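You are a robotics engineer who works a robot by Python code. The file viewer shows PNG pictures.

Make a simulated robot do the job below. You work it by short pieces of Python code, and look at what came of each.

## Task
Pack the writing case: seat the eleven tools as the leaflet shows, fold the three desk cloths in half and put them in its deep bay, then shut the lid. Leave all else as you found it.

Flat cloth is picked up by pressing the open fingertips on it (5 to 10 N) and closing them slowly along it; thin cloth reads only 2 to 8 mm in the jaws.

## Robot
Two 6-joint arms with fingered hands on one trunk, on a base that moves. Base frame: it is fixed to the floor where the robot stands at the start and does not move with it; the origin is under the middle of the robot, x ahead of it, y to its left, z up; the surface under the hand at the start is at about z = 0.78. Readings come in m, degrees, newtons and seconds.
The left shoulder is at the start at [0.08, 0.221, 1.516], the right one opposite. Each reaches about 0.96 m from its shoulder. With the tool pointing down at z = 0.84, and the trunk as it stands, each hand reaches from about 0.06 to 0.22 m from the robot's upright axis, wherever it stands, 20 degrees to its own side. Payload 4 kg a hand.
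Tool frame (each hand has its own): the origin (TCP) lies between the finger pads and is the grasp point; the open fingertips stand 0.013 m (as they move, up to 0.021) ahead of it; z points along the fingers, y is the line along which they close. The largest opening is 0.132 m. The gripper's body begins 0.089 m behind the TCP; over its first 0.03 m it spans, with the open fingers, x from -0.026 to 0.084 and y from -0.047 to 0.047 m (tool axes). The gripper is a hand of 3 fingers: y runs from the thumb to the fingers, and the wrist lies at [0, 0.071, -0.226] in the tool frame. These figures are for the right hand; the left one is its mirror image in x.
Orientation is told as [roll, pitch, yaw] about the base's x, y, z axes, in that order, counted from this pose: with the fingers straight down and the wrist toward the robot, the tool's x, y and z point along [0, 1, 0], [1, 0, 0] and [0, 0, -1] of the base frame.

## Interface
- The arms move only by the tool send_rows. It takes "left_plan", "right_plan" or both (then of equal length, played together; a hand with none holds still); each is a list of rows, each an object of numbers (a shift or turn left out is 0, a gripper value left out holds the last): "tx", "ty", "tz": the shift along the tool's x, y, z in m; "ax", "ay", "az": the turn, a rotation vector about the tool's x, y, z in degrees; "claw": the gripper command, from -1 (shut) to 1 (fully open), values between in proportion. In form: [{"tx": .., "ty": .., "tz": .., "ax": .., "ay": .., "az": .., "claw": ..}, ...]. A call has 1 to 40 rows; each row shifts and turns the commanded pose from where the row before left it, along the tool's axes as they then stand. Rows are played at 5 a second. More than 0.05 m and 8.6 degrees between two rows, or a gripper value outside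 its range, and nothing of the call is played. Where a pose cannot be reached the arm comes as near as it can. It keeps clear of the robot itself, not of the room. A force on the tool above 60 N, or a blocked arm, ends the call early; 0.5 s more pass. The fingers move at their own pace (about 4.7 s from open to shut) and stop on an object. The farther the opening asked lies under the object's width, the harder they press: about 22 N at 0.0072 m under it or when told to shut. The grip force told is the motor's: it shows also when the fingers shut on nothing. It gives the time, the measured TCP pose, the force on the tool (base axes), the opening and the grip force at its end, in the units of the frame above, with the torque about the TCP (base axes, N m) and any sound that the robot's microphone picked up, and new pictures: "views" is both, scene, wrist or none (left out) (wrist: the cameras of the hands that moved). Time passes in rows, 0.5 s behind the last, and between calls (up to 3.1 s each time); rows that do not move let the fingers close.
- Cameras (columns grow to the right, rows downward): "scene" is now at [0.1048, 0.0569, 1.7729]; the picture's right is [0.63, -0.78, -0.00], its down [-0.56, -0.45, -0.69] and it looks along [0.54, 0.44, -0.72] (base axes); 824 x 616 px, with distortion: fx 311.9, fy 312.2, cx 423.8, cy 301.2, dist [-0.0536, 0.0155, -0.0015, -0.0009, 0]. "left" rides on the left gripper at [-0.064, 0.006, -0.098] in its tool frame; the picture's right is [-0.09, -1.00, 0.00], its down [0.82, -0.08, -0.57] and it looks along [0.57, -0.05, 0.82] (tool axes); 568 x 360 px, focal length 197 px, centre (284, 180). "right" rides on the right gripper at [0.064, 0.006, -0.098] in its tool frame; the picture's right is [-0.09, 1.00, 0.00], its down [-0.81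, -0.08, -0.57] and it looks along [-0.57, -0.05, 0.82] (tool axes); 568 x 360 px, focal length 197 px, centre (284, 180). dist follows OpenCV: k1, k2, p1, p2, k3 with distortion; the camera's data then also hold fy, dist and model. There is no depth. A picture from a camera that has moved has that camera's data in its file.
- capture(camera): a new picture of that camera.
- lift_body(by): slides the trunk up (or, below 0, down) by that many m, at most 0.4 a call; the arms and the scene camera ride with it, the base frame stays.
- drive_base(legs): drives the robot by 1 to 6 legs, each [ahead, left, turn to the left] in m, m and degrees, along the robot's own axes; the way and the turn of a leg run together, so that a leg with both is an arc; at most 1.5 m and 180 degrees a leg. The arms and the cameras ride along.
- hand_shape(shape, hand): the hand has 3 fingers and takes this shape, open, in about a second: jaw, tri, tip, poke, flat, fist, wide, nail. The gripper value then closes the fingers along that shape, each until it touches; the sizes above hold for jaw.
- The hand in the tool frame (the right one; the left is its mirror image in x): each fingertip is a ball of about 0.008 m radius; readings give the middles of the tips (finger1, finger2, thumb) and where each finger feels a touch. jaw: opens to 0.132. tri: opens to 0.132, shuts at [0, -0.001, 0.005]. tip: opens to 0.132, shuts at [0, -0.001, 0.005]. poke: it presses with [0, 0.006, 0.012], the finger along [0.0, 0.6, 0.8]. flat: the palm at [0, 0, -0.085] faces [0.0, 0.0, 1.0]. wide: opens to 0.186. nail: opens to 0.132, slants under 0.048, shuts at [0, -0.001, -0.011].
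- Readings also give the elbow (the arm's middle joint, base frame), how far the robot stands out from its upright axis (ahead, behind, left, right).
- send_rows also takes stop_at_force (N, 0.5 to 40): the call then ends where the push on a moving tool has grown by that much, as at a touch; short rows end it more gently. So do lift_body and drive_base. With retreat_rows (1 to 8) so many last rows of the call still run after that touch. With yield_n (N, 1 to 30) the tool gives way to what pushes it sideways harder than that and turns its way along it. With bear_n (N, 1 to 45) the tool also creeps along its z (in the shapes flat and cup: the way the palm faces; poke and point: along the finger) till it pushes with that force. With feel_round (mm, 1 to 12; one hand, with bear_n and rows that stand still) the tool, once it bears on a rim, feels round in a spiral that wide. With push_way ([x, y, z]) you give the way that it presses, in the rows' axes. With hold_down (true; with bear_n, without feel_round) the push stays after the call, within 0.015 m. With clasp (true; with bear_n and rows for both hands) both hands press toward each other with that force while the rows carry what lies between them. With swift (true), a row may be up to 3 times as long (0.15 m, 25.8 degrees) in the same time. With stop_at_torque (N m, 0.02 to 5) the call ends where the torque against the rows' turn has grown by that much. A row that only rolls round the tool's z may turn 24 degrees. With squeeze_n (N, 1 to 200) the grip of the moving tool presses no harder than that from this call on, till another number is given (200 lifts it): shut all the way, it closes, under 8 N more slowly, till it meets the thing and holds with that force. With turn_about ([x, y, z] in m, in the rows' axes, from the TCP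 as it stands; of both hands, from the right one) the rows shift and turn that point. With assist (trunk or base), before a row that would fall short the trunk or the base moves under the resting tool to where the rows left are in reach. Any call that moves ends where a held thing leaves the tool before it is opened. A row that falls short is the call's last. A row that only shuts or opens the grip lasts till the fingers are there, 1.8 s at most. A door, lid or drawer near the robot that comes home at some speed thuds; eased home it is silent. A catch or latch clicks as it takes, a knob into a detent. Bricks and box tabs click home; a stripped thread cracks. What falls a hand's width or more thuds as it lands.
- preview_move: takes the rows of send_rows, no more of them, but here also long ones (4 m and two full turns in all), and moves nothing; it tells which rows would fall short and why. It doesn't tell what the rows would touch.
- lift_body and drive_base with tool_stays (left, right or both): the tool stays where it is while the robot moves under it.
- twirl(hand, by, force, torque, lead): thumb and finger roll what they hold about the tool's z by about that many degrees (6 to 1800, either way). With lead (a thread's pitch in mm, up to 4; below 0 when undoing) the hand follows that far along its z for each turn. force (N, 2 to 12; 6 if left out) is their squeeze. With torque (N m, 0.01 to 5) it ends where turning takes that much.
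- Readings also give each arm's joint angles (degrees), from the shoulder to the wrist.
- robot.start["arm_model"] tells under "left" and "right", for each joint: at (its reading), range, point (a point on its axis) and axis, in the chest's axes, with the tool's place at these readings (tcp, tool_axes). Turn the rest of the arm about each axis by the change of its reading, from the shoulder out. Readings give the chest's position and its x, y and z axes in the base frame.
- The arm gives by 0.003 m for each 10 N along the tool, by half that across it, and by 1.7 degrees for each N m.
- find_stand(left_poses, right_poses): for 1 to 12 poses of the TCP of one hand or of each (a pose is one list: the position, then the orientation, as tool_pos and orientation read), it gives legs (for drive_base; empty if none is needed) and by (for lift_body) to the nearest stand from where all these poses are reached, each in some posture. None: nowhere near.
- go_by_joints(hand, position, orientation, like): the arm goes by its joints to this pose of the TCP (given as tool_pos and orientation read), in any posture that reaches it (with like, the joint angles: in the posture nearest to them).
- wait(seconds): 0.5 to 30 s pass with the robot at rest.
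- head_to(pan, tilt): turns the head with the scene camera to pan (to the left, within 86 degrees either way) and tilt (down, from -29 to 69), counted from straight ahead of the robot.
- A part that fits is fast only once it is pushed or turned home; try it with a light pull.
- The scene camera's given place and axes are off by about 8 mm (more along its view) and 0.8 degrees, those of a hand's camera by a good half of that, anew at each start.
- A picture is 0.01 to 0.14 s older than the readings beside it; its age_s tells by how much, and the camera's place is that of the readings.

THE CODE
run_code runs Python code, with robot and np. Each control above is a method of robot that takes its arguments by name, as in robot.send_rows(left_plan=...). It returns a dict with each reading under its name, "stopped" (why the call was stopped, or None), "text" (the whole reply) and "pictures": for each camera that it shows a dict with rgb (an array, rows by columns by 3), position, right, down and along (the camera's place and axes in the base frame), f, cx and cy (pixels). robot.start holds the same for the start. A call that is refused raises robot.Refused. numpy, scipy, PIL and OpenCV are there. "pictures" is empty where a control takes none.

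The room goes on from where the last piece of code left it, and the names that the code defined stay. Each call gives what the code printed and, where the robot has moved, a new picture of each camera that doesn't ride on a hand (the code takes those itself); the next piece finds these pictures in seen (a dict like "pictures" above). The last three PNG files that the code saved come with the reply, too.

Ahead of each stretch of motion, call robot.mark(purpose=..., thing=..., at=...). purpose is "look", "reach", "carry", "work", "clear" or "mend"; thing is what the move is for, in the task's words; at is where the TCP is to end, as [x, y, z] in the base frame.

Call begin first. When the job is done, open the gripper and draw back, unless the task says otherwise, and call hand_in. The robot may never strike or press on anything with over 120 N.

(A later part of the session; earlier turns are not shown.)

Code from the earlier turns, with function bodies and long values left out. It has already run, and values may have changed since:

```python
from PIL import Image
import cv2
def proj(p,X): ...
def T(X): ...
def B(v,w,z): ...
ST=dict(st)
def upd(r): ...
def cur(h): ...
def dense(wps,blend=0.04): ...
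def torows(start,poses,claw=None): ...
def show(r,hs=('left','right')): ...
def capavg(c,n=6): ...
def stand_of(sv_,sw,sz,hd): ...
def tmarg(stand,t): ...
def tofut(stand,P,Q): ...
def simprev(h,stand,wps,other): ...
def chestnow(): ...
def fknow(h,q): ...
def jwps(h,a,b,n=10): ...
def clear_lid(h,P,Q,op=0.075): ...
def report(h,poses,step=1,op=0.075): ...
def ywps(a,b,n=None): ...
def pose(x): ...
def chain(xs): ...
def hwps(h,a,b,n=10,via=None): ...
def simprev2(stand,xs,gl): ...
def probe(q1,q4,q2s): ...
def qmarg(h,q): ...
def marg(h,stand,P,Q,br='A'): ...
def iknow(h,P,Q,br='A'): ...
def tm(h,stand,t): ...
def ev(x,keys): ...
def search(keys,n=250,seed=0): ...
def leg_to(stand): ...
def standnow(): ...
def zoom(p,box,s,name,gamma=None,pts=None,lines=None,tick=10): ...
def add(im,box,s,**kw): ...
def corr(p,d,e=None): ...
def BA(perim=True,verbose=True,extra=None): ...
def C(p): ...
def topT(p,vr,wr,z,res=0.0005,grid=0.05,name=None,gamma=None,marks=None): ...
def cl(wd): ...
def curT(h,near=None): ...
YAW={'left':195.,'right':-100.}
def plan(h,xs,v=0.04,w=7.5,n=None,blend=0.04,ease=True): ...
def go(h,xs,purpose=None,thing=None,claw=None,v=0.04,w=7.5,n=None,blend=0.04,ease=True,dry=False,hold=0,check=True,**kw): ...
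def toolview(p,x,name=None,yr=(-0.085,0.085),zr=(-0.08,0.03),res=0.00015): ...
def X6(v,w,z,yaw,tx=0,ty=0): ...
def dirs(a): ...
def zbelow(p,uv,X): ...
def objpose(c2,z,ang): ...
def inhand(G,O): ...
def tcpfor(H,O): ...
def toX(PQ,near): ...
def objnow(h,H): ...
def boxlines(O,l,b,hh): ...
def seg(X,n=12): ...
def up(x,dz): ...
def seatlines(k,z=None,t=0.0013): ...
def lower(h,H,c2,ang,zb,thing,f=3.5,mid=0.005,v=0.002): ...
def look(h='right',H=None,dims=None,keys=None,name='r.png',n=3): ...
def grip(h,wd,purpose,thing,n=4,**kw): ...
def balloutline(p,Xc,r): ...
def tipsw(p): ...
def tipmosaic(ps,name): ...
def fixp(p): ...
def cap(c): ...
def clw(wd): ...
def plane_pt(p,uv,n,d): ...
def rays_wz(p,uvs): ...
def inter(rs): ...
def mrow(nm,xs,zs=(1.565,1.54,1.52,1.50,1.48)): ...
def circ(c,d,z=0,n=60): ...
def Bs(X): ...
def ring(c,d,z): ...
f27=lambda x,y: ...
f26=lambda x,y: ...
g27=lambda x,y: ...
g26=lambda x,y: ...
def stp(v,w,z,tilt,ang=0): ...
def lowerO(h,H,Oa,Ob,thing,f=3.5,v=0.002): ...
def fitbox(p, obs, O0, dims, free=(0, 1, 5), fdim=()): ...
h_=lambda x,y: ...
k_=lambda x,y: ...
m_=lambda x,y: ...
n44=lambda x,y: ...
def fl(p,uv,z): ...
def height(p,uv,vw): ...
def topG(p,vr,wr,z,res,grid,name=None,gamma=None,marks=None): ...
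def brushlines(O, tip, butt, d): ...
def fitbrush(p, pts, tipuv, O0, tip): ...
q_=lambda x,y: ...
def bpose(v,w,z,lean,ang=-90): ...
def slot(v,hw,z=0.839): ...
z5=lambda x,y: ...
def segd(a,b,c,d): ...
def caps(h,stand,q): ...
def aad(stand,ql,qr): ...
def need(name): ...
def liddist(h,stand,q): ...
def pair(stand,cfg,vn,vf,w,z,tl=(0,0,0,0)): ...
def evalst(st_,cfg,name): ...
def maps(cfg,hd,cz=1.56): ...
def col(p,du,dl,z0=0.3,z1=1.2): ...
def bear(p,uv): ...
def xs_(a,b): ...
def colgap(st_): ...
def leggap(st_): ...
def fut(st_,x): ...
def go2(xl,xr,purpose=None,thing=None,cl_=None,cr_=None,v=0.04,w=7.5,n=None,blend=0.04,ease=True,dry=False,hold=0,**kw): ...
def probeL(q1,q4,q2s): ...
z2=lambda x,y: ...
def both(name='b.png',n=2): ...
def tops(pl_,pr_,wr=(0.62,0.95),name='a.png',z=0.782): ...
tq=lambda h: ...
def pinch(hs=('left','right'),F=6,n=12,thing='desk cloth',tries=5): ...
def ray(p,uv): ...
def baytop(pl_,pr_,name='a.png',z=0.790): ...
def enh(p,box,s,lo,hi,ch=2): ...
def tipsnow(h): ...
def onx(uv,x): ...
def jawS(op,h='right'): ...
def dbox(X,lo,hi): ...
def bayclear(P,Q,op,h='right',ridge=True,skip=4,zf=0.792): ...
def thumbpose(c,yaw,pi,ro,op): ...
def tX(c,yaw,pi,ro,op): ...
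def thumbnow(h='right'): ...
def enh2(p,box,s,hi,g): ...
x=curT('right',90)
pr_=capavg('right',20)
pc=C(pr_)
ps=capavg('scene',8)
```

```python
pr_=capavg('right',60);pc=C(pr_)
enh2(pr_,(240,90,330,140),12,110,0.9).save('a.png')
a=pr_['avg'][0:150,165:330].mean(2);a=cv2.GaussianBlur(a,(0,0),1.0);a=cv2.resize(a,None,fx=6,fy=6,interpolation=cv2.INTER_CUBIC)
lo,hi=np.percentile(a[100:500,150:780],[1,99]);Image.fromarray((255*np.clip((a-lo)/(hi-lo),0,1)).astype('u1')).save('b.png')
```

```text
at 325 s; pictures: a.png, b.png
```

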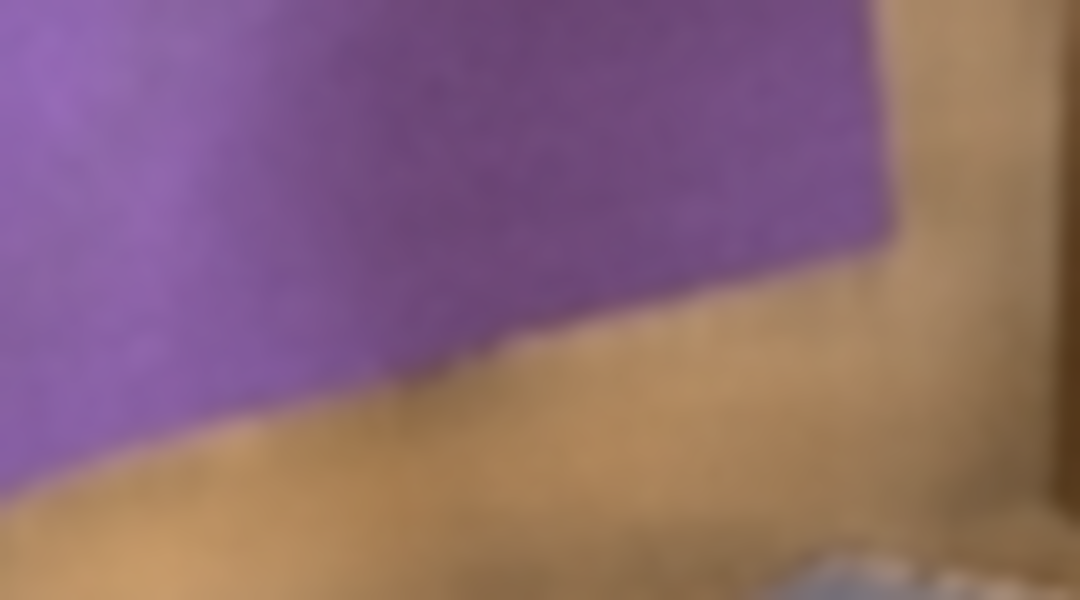

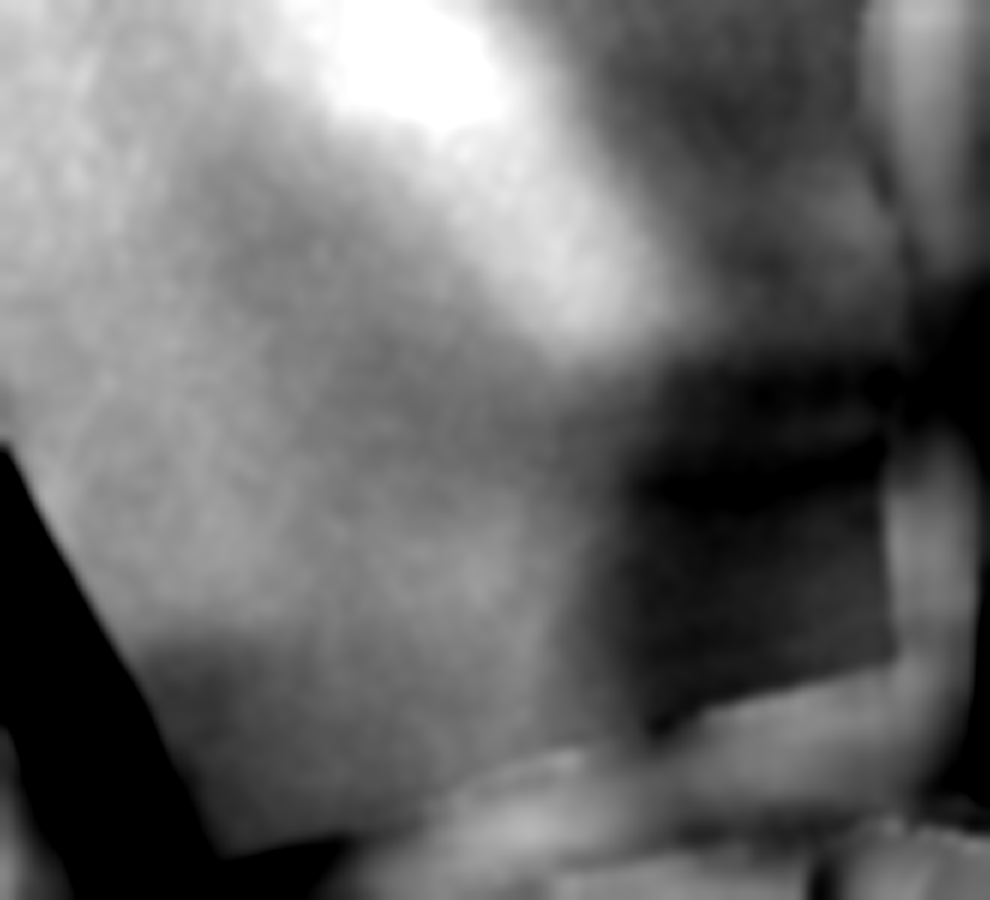

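```python
pl_=capavg('left',8);pL=C(pl_)
topG(pL,(0.77,0.93),(0.63,0.94),0.7805,0.0003,0.02,'a.png')
def edges_w(p,vs,col,wr,z=0.7805):
    out=[]
    ws=np.arange(wr[0],wr[1],0.0005)
    for v in vs:
        uv=proj(p,np.array([B(v,w,z) for w in ws]));ok=np.isfinite(uv[:,0])&(uv[:,0]>1)&(uv[:,0]<p['rgb'].shape[1]-2)&(uv[:,1]>1)&(uv[:,1]<p['rgb'].shape[0]-2)
        c=cv2.remap(p['rgb'].astype('f4'),np.nan_to_num(uv[:,0]).astype('f4')[None],np.nan_to_num(uv[:,1]).astype('f4')[None],cv2.INTER_LINEAR)[0]
        s=col(c);m=(s>0.5)&ok
        if m.sum()>10:
            i=np.where(m)[0];out.append((v,round(ws[i[0]],4),round(ws[i[-1]],4),round((ws[i[0]]+ws[i[-1]])/2,4),round(ws[i[-1]]-ws[i[0]],4),bool(ok[max(i[0]-2,0)] and ok[min(i[-1]+2,len(ws)-1)])))
    return out
brownf=lambda c:((c[:,0]-c[:,2])/(c.sum(1)+1)-(-0.02))/0.24
for e in edges_w(pL,[0.795,0.805,0.817,0.83,0.85,0.88],brownf,(0.645,0.925)): print([float(x) for x in e])
print(curT('left',90),ST['left_gripper_width'],tq('left'))
```

```text
[0.795, 0.6615, 0.911, 0.7862, 0.2495, 1.0]
[0.805, 0.6615, 0.9105, 0.786, 0.249, 1.0]
[0.817, 0.6615, 0.91, 0.7857, 0.2485, 1.0]
[0.83, 0.661, 0.9095, 0.7852, 0.2485, 1.0]
[0.85, 0.66, 0.909, 0.7845, 0.249, 1.0]
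[0.88, 0.6565, 0.909, 0.7827, 0.2525, 1.0]
[ 0.81786342  0.78726458  0.8355     89.89422269 -0.30197488  1.09945955] 0.0438 [ 0.091 -0.016 -0.02 ]
at 325 s; pictures: a.png
```

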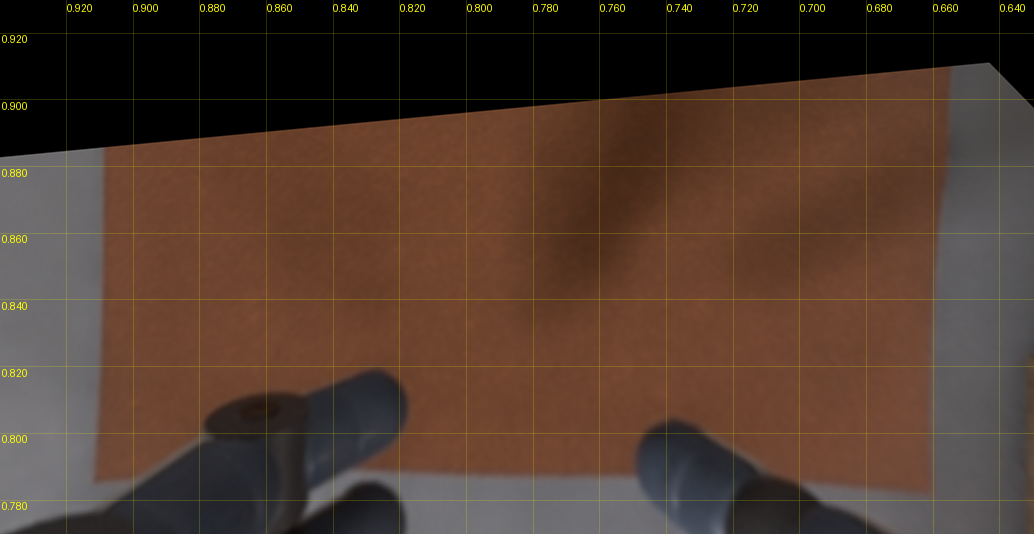

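```python
z0=tq('left')
r=go('left',[(0.817,0.7845,0.803,90,0,1.0)],'reach','brown desk cloth',v=0.015,claw=cl(0.048))
z0=(z0+tq('left'))/2
r=go('left',[(0.817,0.7845,0.7932,90,0,1.0)],None,None,v=0.004,ease=False)
print(curT('left',90).round(4),tq('left'),'zero',z0,ST['left_fingertips'])
```

```text
t=326.5 stopped=None
  left [0.8169 0.7842 0.8033] ori(tab) [-0.1 -1.1 89.9] F [-0.2 -0.6 -0.2] w 0.0461 g 0.1 q [-21.0, 19.5, 0.0, 44.7, 40.0, -74.9, 67.1]
   > left joints allow a turn about the tool's z of: [40.0, -80.0]
t=327.5 stopped=None
  left [0.8166 0.7844 0.795 ] ori(tab) [-0.1 -0.9 89.8] F [-1.4  0.   5.5] w 0.0464 g 0.1 q [-20.8, 21.3, 0.0, 40.0, 40.8, -73.0, 64.9]
   > left_touch: [-, -, [0.0009, -0.0354, 0.0145]]
   > left joints allow a turn about the tool's z of: [20.0, -80.0]
[ 0.8166  0.7844  0.795  89.7984 -0.1032  0.8996] [-0.168  0.038 -0.05 ] zero [ 0.0895 -0.059  -0.01  ] [[-0.0127, 0.0317, 0.0062], [0.012, 0.0323, 0.0054], [-0.0006, -0.0319, 0.0039]]
at 328 s; pictures: scene
```

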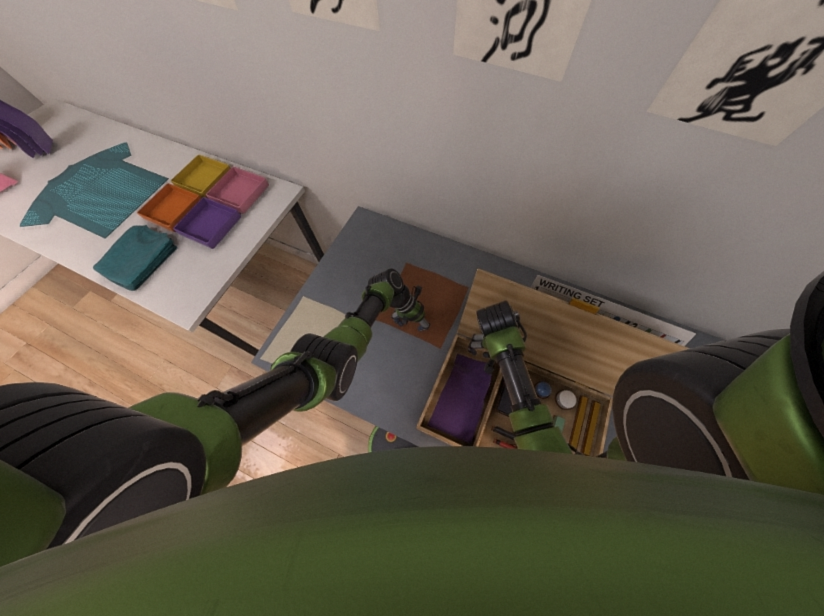

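```python
robot.mark(purpose='work',thing='brown desk cloth',at=[float(x) for x in cur('left')[0]])
r=upd(robot.send_rows(left_plan=[dict(ax=0.8,tz=0.0005)]));show(r,('left',))
print(curT('left',90).round(4),tq('left')-z0,ST['left_fingertips'])
```

```text
t=328.3 stopped=None
  left [0.817  0.7847 0.7946] ori(tab) [ 0.2 -0.5 90.4] F [-2.4  0.9  8. ] w 0.0476 g 0.1 q [-20.6, 21.7, 0.0, 39.1, 41.2, -72.8, 65.0]
   > left_touch: [-, -, [-0.0029, -0.0355, 0.0146]]
   > left joints allow a turn about the tool's z of: [20.0, -80.0]
[ 0.817   0.7847  0.7946 90.4018  0.2035  0.4986] [0.1255 0.056  0.05  ] [[-0.0124, 0.0328, 0.0048], [0.012, 0.0323, 0.0054], [-0.0002, -0.033, 0.003]]
at 328 s; pictures: scene
```

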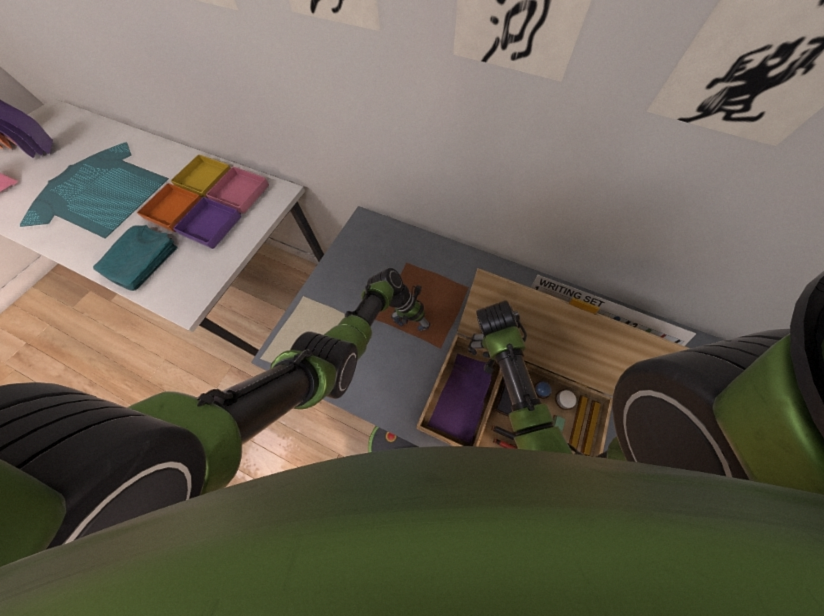

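```python
def play2(pl,pr,purpose,thing,cl_=None,cr_=None,dry=False,at='right',**kw):
    n=max(len(pl),len(pr));pl=list(pl)+[pl[-1]]*(n-len(pl));pr=list(pr)+[pr[-1]]*(n-len(pr))
    f=lambda c:[c(i,n) for i in range(n)] if callable(c) else c
    rl=torows(cur('left'),pl,f(cl_));rr=torows(cur('right'),pr,f(cr_))
    t=robot.preview_move(left_plan=rl[:40],right_plan=rr[:40])['text']
    if dry or 'fall short' in t:
        st_=standnow()
        for i in list(range(0,n-1,max(1,n//14)))+[n-1]:
            ml,ql=marg('left',st_,*pl[i]);mr,qr=marg('right',st_,*pr[i])
            s='%d L %s %s m%.0f | R %s %s m%.0f'%(i,T(pl[i][0]).round(3),toX(pl[i],90)[3:].round(0),ml,T(pr[i][0]).round(3),toX(pr[i],90)[3:].round(0),mr)
            if ql is not None and qr is not None: s+=' aa %.3f lid %.3f'%(aad(st_,ql,qr),min(liddist('left',st_,ql),liddist('right',st_,qr)))
            print(s)
        print(n,t.split('\n')[0] if 'fall short' not in t else t)
        if not dry: raise RuntimeError('not in reach')
        return
    if purpose: robot.mark(purpose=purpose,thing=thing,at=[float(x) for x in (pr if at=='right' else pl)[-1][0]])
    r=upd(robot.send_rows(left_plan=rl,right_plan=rr,**kw))
    for h in ('left','right'): YAW[h]=curT(h,YAW[h])[3]
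    show(r);return r
x=curT('left',90)
pl=plan('left',[(0.5436,x[1],x[2]+0.0004,x[3],x[4],x[5]+0.15)],v=0.02)
pr=[cur('right')]*9+plan('right',[(0.765,0.64,0.90,90,0,20),(0.745,0.76,0.86,90,0,10)],v=0.03,blend=0.04)
play2(pl,pr,'carry','brown desk cloth',cr_=cl(0.048),dry=True)
```

```text
0 L [0.808 0.785 0.795] [90.  0.  1.] m18 | R [0.789 0.544 0.895] [90. -0. 16.] m15 aa 0.166 lid 0.025
1 L [0.793 0.785 0.795] [90.  0.  1.] m22 | R [0.789 0.544 0.895] [90. -0. 16.] m15 aa 0.165 lid 0.025
2 L [0.775 0.785 0.795] [90.  0.  1.] m26 | R [0.789 0.544 0.895] [90. -0. 16.] m15 aa 0.166 lid 0.025
3 L [0.756 0.785 0.795] [90.  0.  1.] m29 | R [0.789 0.544 0.895] [90. -0. 16.] m15 aa 0.167 lid 0.025
4 L [0.737 0.785 0.795] [90.  0.  1.] m32 | R [0.789 0.544 0.895] [90. -0. 16.] m15 aa 0.170 lid 0.025
5 L [0.718 0.785 0.795] [90.  0.  1.] m35 | R [0.789 0.544 0.895] [90. -0. 16.] m15 aa 0.175 lid 0.025
6 L [0.699 0.785 0.795] [90.  0.  1.] m34 | R [0.789 0.544 0.895] [90. -0. 16.] m15 aa 0.180 lid 0.025
7 L [0.68  0.785 0.795] [90.  0.  1.] m34 | R [0.789 0.544 0.895] [90. -0. 16.] m15 aa 0.187 lid 0.025
8 L [0.661 0.785 0.795] [90.  0.  1.] m33 | R [0.789 0.544 0.895] [90. -0. 16.] m15 aa 0.195 lid 0.025
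9 L [0.643 0.785 0.795] [90.  0.  1.] m33 | R [0.786 0.556 0.895] [90. -0. 16.] m14 aa 0.193 lid 0.028
10 L [0.624 0.785 0.795] [90.  0.  1.] m33 | R [0.781 0.576 0.896] [90. -0. 17.] m13 aa 0.182 lid 0.033
11 L [0.605 0.785 0.795] [90.  0.  1.] m32 | R [0.775 0.602 0.898] [90. -0. 18.] m12 aa 0.166 lid 0.040
12 L [0.586 0.785 0.795] [90.  0.  1.] m32 | R [0.768 0.628 0.899] [90. -0. 19.] m11 aa 0.153 lid 0.046
13 L [0.567 0.785 0.795] [90.  0.  1.] m32 | R [0.763 0.654 0.895] [90. -0. 19.] m10 aa 0.139 lid 0.050
14 L [0.552 0.785 0.795] [90.  0.  1.] m32 | R [0.758 0.679 0.887] [90.  0. 17.] m8 aa 0.123 lid 0.053
15 L [0.544 0.785 0.795] [90.  0.  1.] m32 | R [0.754 0.704 0.879] [90. -0. 15.] m7 aa 0.106 lid 0.062
16 L [0.544 0.785 0.795] [90.  0.  1.] m32 | R [0.75  0.729 0.87 ] [90.  0. 13.] m7 aa 0.085 lid 0.078
17 L [0.544 0.785 0.795] [90.  0.  1.] m32 | R [0.747 0.749 0.864] [90. -0. 11.] m7 aa 0.070 lid 0.093
18 L [0.544 0.785 0.795] [90.  0.  1.] m32 | R [0.745 0.76  0.86 ] [90. -0. 10.] m7 aa 0.061 lid 0.102
19 every row is in reach
at 328 s; pictures: scene
```

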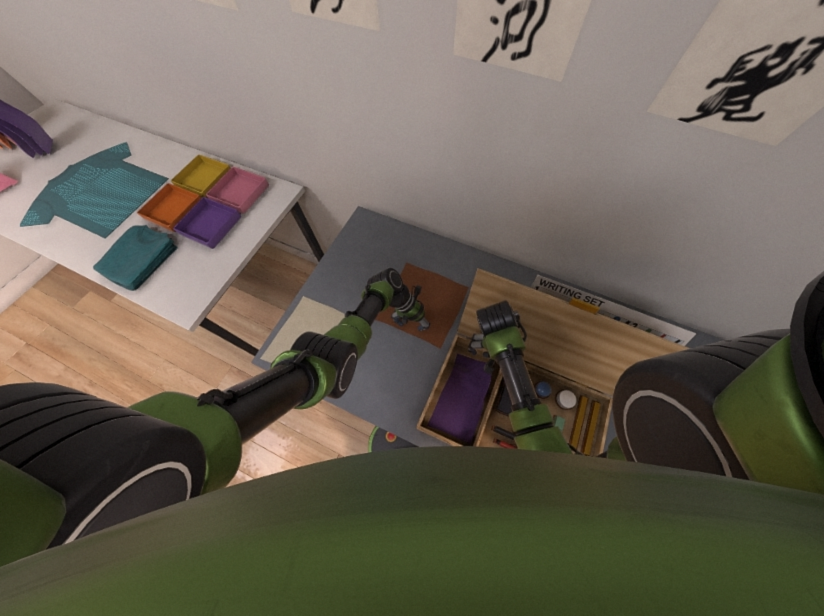

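```python
pr=[cur('right')]*9+plan('right',[(0.765,0.665,0.91,90,0,21),(0.742,0.772,0.85,90,0,8)],v=0.03,blend=0.04)
r=play2(pl,pr,'carry','brown desk cloth',cr_=cl(0.048),at='left')
print(curT('left',90).round(4),tq('left')-z0)
pl_,pr_=both(n=4);tops(pl_,pr_)
```

```text
t=332.7 stopped=None
  left [0.5448 0.7864 0.7951] ori(tab) [-0.3 -0.1 90.2] F [4.2 0.3 4.3] w 0.047 g 0.0 q [-7.5, -22.6, 0.0, 88.8, 36.9, -84.2, 58.6]
  right [0.7413 0.7726 0.8506] ori(tab) [ 0.2 -8.1 89.8] F [-0.2 -1.2  0.4] w 0.0484 g 0.0 q [-39.6, 11.8, 0.0, 65.7, -11.4, -107.3, -21.6]
   > left joints allow a turn about the tool's z of: [250.0, -70.0]
   > right joints allow a turn about the tool's z of: [200.0, -150.0]
[ 0.5448  0.7864  0.7951 90.1995 -0.2996  0.101 ] [-0.1855  0.088   0.02  ]
at 333 s; pictures: scene, b.png, a.png
```

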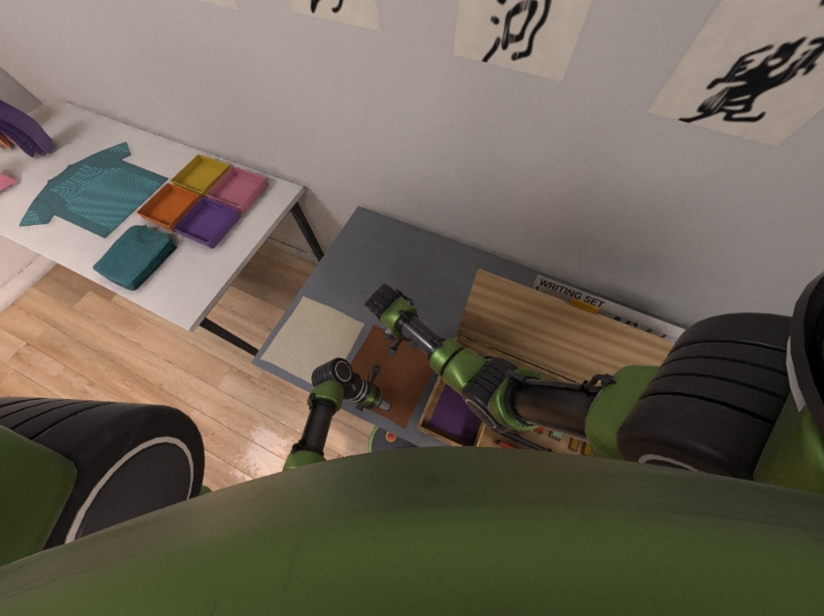

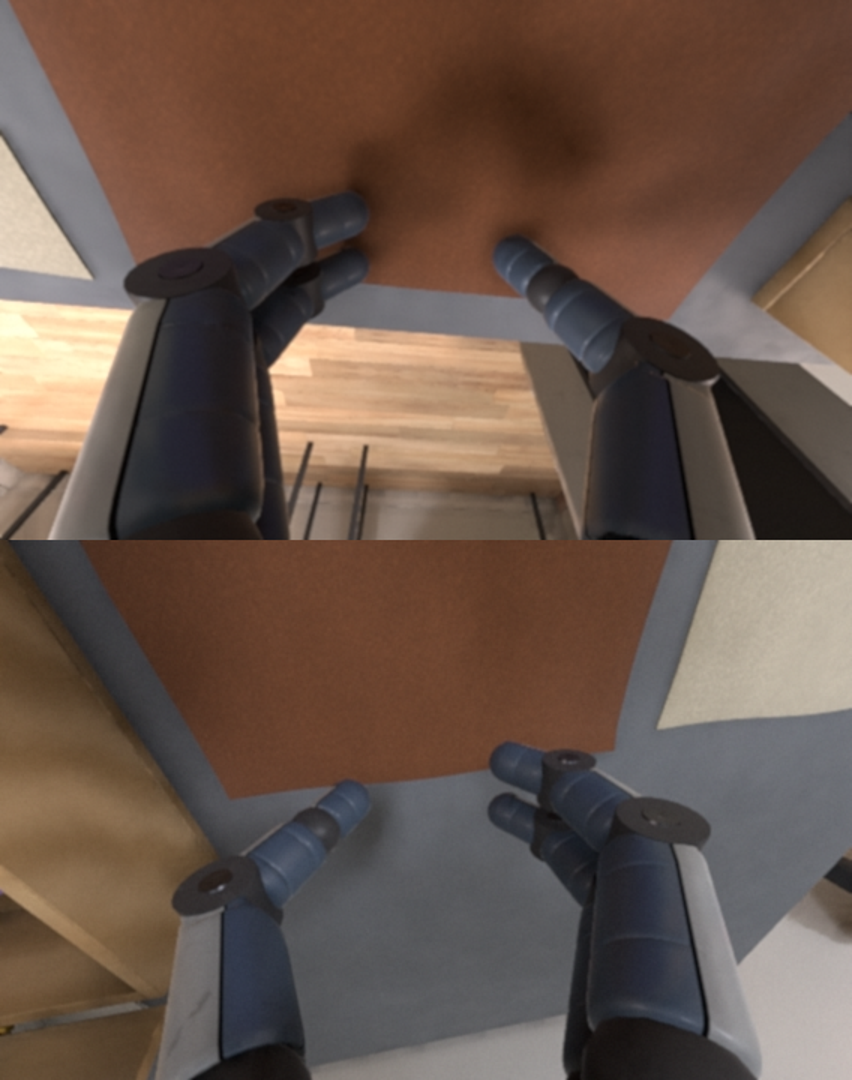

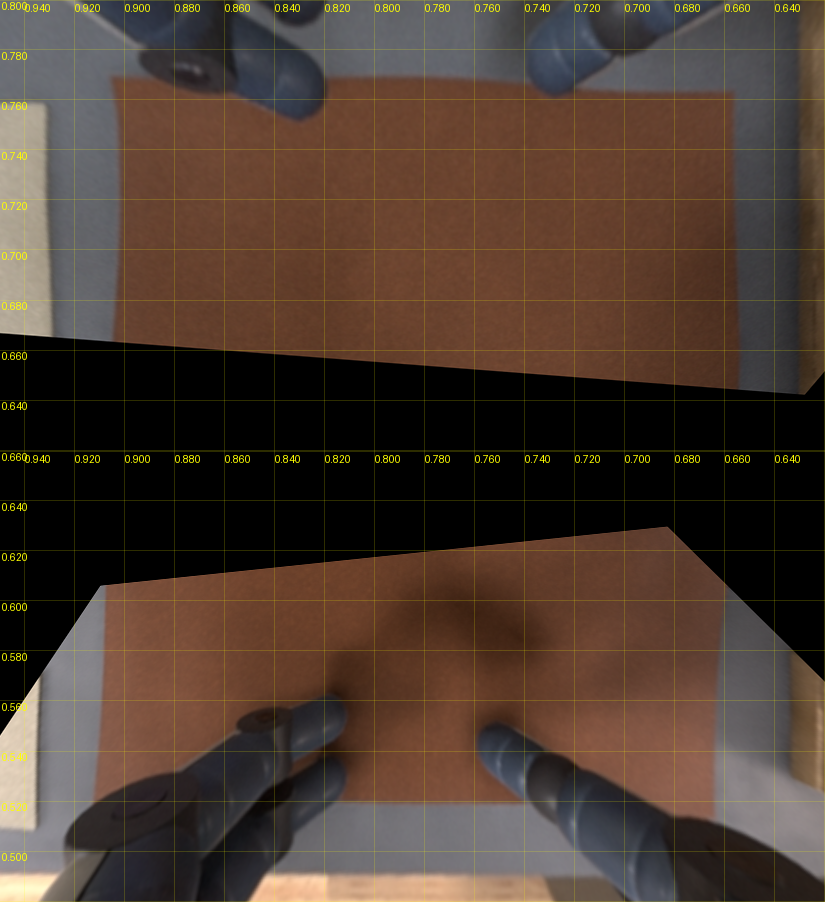

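```python
r=go('right',[(0.7375,0.7792,0.82,90,0,2),(0.737,0.7792,0.802,90,0,1.2)],'reach','brown desk cloth',v=0.016,blend=0.008,claw=cl(0.048))
zr=tq('right');x=curT('right',90);print(x.round(4),zr)
pr=plan('right',[(0.737,0.7792,0.7922,90,0,1.2)],v=0.004,ease=False)
x=curT('left',90);pl=plan('left',[(x[0]+0.001,x[1]-0.0005,x[2]-0.0013,x[3],x[4],x[5])],n=len(pr),ease=False)
r=play2(pl,pr,'work','brown desk cloth')
print(curT('left',90).round(4),tq('left'),'zero',z0);print(curT('right',90).round(4),tq('right'),'zero',zr)
```

```text
t=334.2 stopped=None
  right [0.7366 0.7793 0.802 ] ori(tab) [ 0.  -1.2 90.3] F [ 0.5 -0.2 -0.2] w 0.0484 g 0.1 q [-41.8, 24.3, 0.0, 36.7, -12.1, -97.9, -17.0]
   > right joints allow a turn about the tool's z of: [200.0, -150.0]
[ 0.7366  0.7793  0.802  90.3001  0.0063  1.2   ] [0.049 0.066 0.01 ]
t=335.3 stopped=None
  left [0.5447 0.786  0.7947] ori(tab) [-0.2 -0.2 90.1] F [ 1.4  0.6 10.2] w 0.0484 g 0.0 q [-7.9, -22.4, 0.0, 88.5, 36.8, -84.2, 58.8]
  right [0.7371 0.7797 0.7946] ori(tab) [-0.1 -0.9 89.8] F [-0.5 -1.2  7.5] w 0.049 g 0.0 q [-41.7, 27.1, 0.0, 30.1, -11.9, -94.6, -15.8]
   > right_touch: [-, -, [0.0003, -0.0365, 0.0137]]
   > left joints allow a turn about the tool's z of: [250.0, -70.0]
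   > right joints allow a turn about the tool's z of: [200.0, -150.0]
[ 0.5447  0.786   0.7947 90.0993 -0.1997  0.2003] [ 0.089  0.136 -0.09 ] zero [ 0.0895 -0.059  -0.01  ]
[ 0.7371  0.7797  0.7946 89.7984 -0.1032  0.8996] [-0.14 -0.05  0.03] zero [0.049 0.066 0.01 ]
at 335 s; pictures: scene
```

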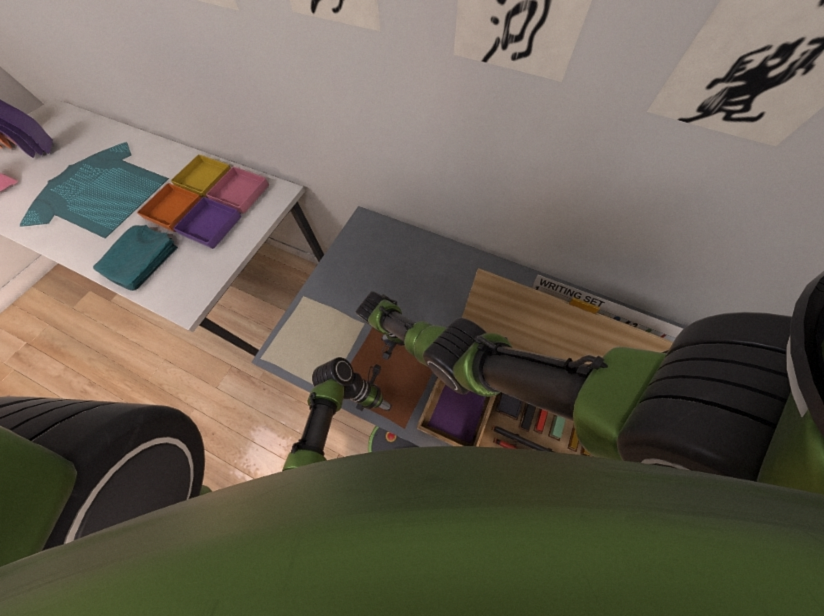

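```python
robot.mark(purpose='work',thing='brown desk cloth',at=[float(x) for x in cur('right')[0]])
r=upd(robot.send_rows(right_plan=[dict(ax=0.45,tz=0.0005)]))
print(curT('right',90).round(4),tq('right')-zr,T(np.array(r['right_wrist_force'])),'| L',tq('left')-z0,T(np.array(r['left_wrist_force'])))
rows=[dict(claw=-1.)]*2
r=upd(robot.send_rows(left_plan=rows,right_plan=rows,squeeze_n=7));show(r)
print(r['left_fingertips'],r['right_fingertips'],tq('left')-z0,tq('right')-zr)
pl_,pr_=both(n=4);tops(pl_,pr_)
```

```text
[ 0.7371  0.7799  0.7944 89.7989 -0.1021  0.5996] [ 0.061 -0.166  0.1  ] [-1.2867 -1.5213  8.7   ] | L [ 0.1845  0.118  -0.04  ] [ 1.0938  1.06   10.    ]
t=341.5 stopped=None
  left [0.5437 0.7876 0.794 ] ori(tab) [-0.  -0.8 90.1] F [-0.5  3.9  7.8] w 0.011 g 7.5 q [-8.0, -22.5, 0.0, 88.6, 36.4, -83.8, 59.1]
  right [0.7372 0.7817 0.7934] ori(tab) [-0.1 -1.  89.8] F [-0.7 -0.2  5.6] w 0.0151 g 7.1 q [-41.8, 27.9, 0.0, 28.5, -11.8, -93.7, -15.6]
   > left_mean force: [1.56, -0.45, 8.89]
   > right_mean force: [0.78, -3.5, 11.7]
   > left joints allow a turn about the tool's z of: [250.0, -70.0]
   > right joints allow a turn about the tool's z of: [200.0, -150.0]
[[-0.0113, 0.0221, 0.0038], [0.0115, 0.028, 0.0039], [0.0004, 0.0047, 0.0015]] [[0.0121, 0.0093, 0.0037], [-0.0115, 0.0258, 0.0047], [0.0001, -0.0067, 0.0018]] [ 0.1695  0.135  -0.04  ] [ 0.192 -0.112  0.01 ]
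at 341 s; pictures: scene, b.png, a.png
```

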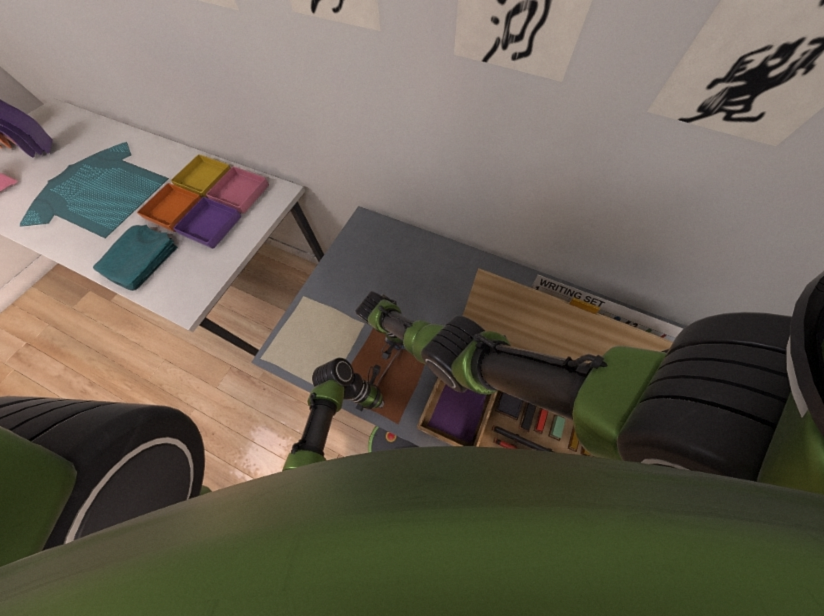

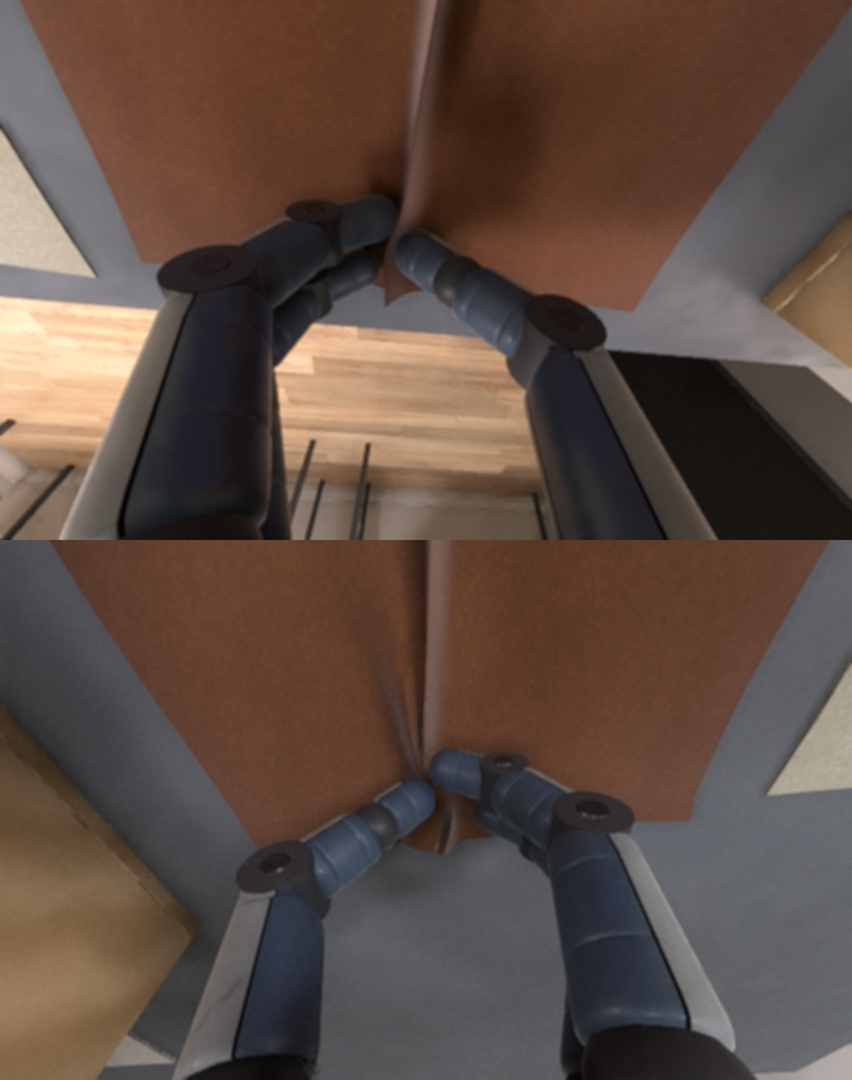

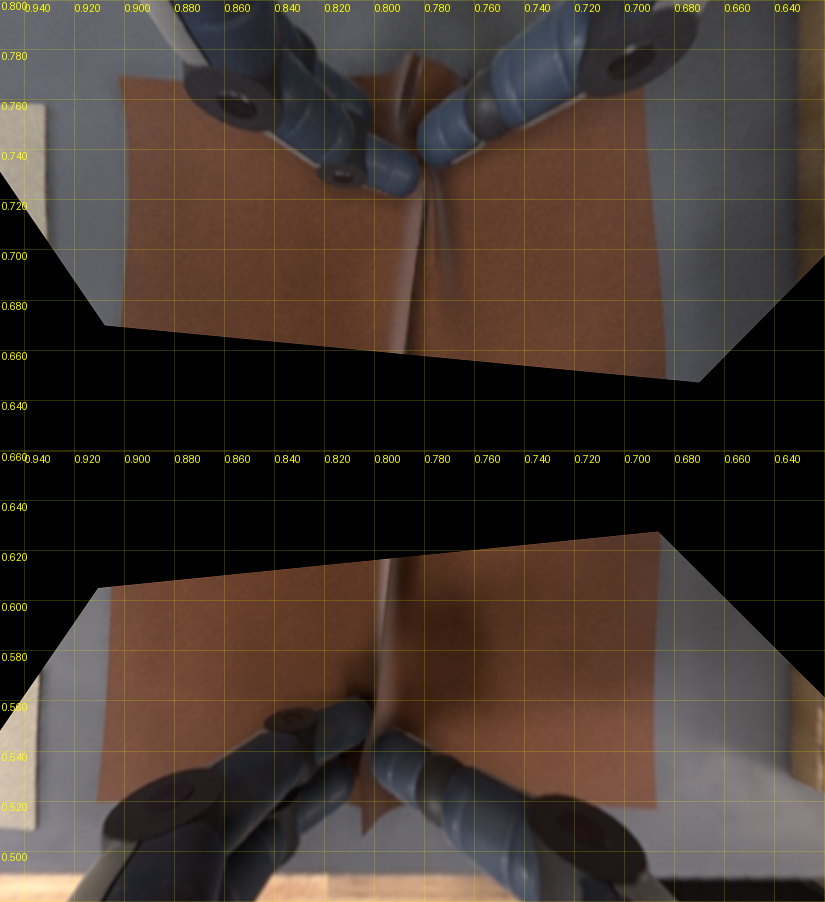

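```python
rows=[dict(tz=-0.0007,claw=-1.)]*3+[dict(claw=-1.)]
robot.mark(purpose='work',thing='brown desk cloth',at=[float(x) for x in cur('right')[0]])
r=upd(robot.send_rows(left_plan=rows,right_plan=rows,squeeze_n=10));show(r)
print(r['left_fingertips'],r['right_fingertips'])
pl_,pr_=both(n=4);tops(pl_,pr_)
```

```text
t=342.9 stopped=None
  left [0.5433 0.7858 0.7941] ori(tab) [-0.1 -0.3 90.1] F [1.3 1.2 1.6] w 0.0075 g 10.4 q [-7.9, -22.6, 0.0, 88.6, 36.8, -84.0, 58.9]
  right [0.737  0.7805 0.7942] ori(tab) [-0.  -0.8 89.7] F [-1.1 -0.1  4.2] w 0.0084 g 10.3 q [-41.8, 27.4, 0.0, 29.6, -11.8, -94.5, -15.7]
   > left joints allow a turn about the tool's z of: [250.0, -70.0]
   > right joints allow a turn about the tool's z of: [200.0, -150.0]
[[-0.0133, 0.0199, 0.0041], [0.0108, 0.0217, 0.0037], [-0.0004, 0.0069, -0.0004]] [[0.012, 0.0091, 0.0054], [-0.0115, 0.0194, 0.0031], [0.0001, -0.0035, 0.0022]]
at 343 s; pictures: scene, b.png, a.png
```

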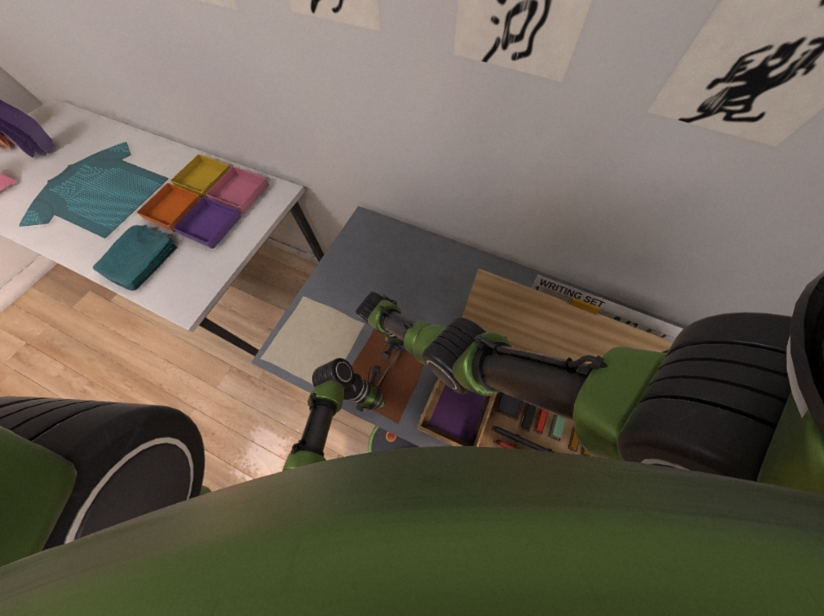

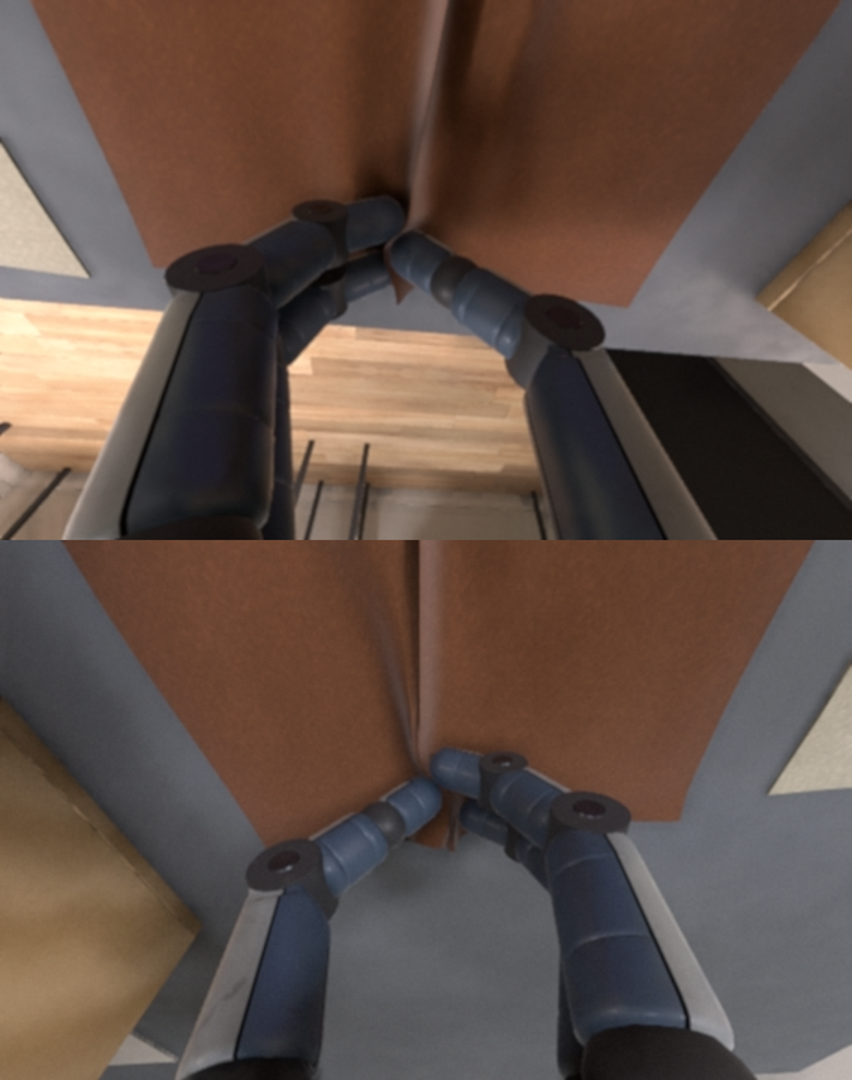

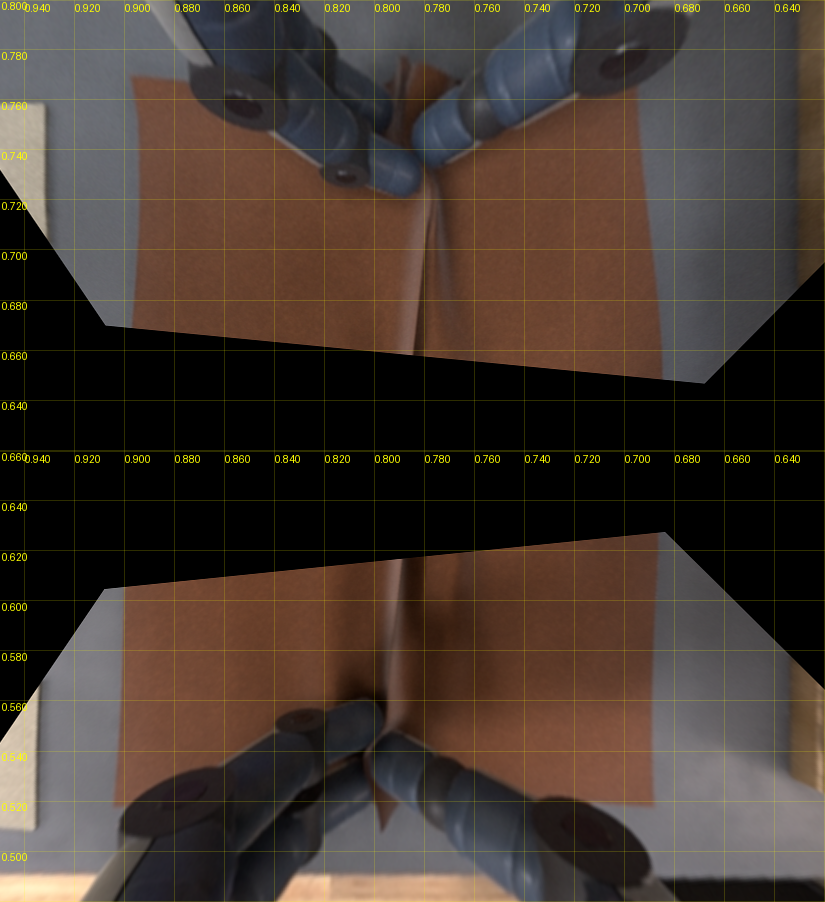

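```python
r=go2([(0.5435,0.780,0.826,90,0,3)],[(0.7372,0.783,0.826,90,0,3)],'carry','brown desk cloth',cl_=-1.,cr_=-1.,n=5,v=0.012)
print(r['left_fingertips'],r['right_fingertips'])
pl_,pr_=both(n=4);tops(pl_,pr_)
```

```text
t=345.2 stopped=None
  left [0.5441 0.7791 0.8259] ori(tab) [-0.  -2.7 90.1] F [0.5 0.2 0.3] w 0.0072 g 10.1 q [-12.8, -25.6, 0.0, 97.0, 35.7, -84.6, 66.0]
  right [0.7374 0.7822 0.8256] ori(tab) [-0.1 -2.7 90.1] F [-0.5  0.4  0. ] w 0.0017 g 10.0 q [-41.6, 19.7, 0.0, 49.0, -12.1, -104.0, -18.5]
   > left joints allow a turn about the tool's z of: [260.0, -70.0]
   > right joints allow a turn about the tool's z of: [200.0, -150.0]
[[-0.0122, 0.0186, 0.0038], [0.0118, 0.0203, 0.004], [-0.0004, 0.0069, -0.0004]] [[0.012, 0.0085, 0.0063], [-0.0124, 0.0146, 0.0035], [-0.0002, 0.0007, 0.0015]]
at 345 s; pictures: scene, b.png, a.png
```

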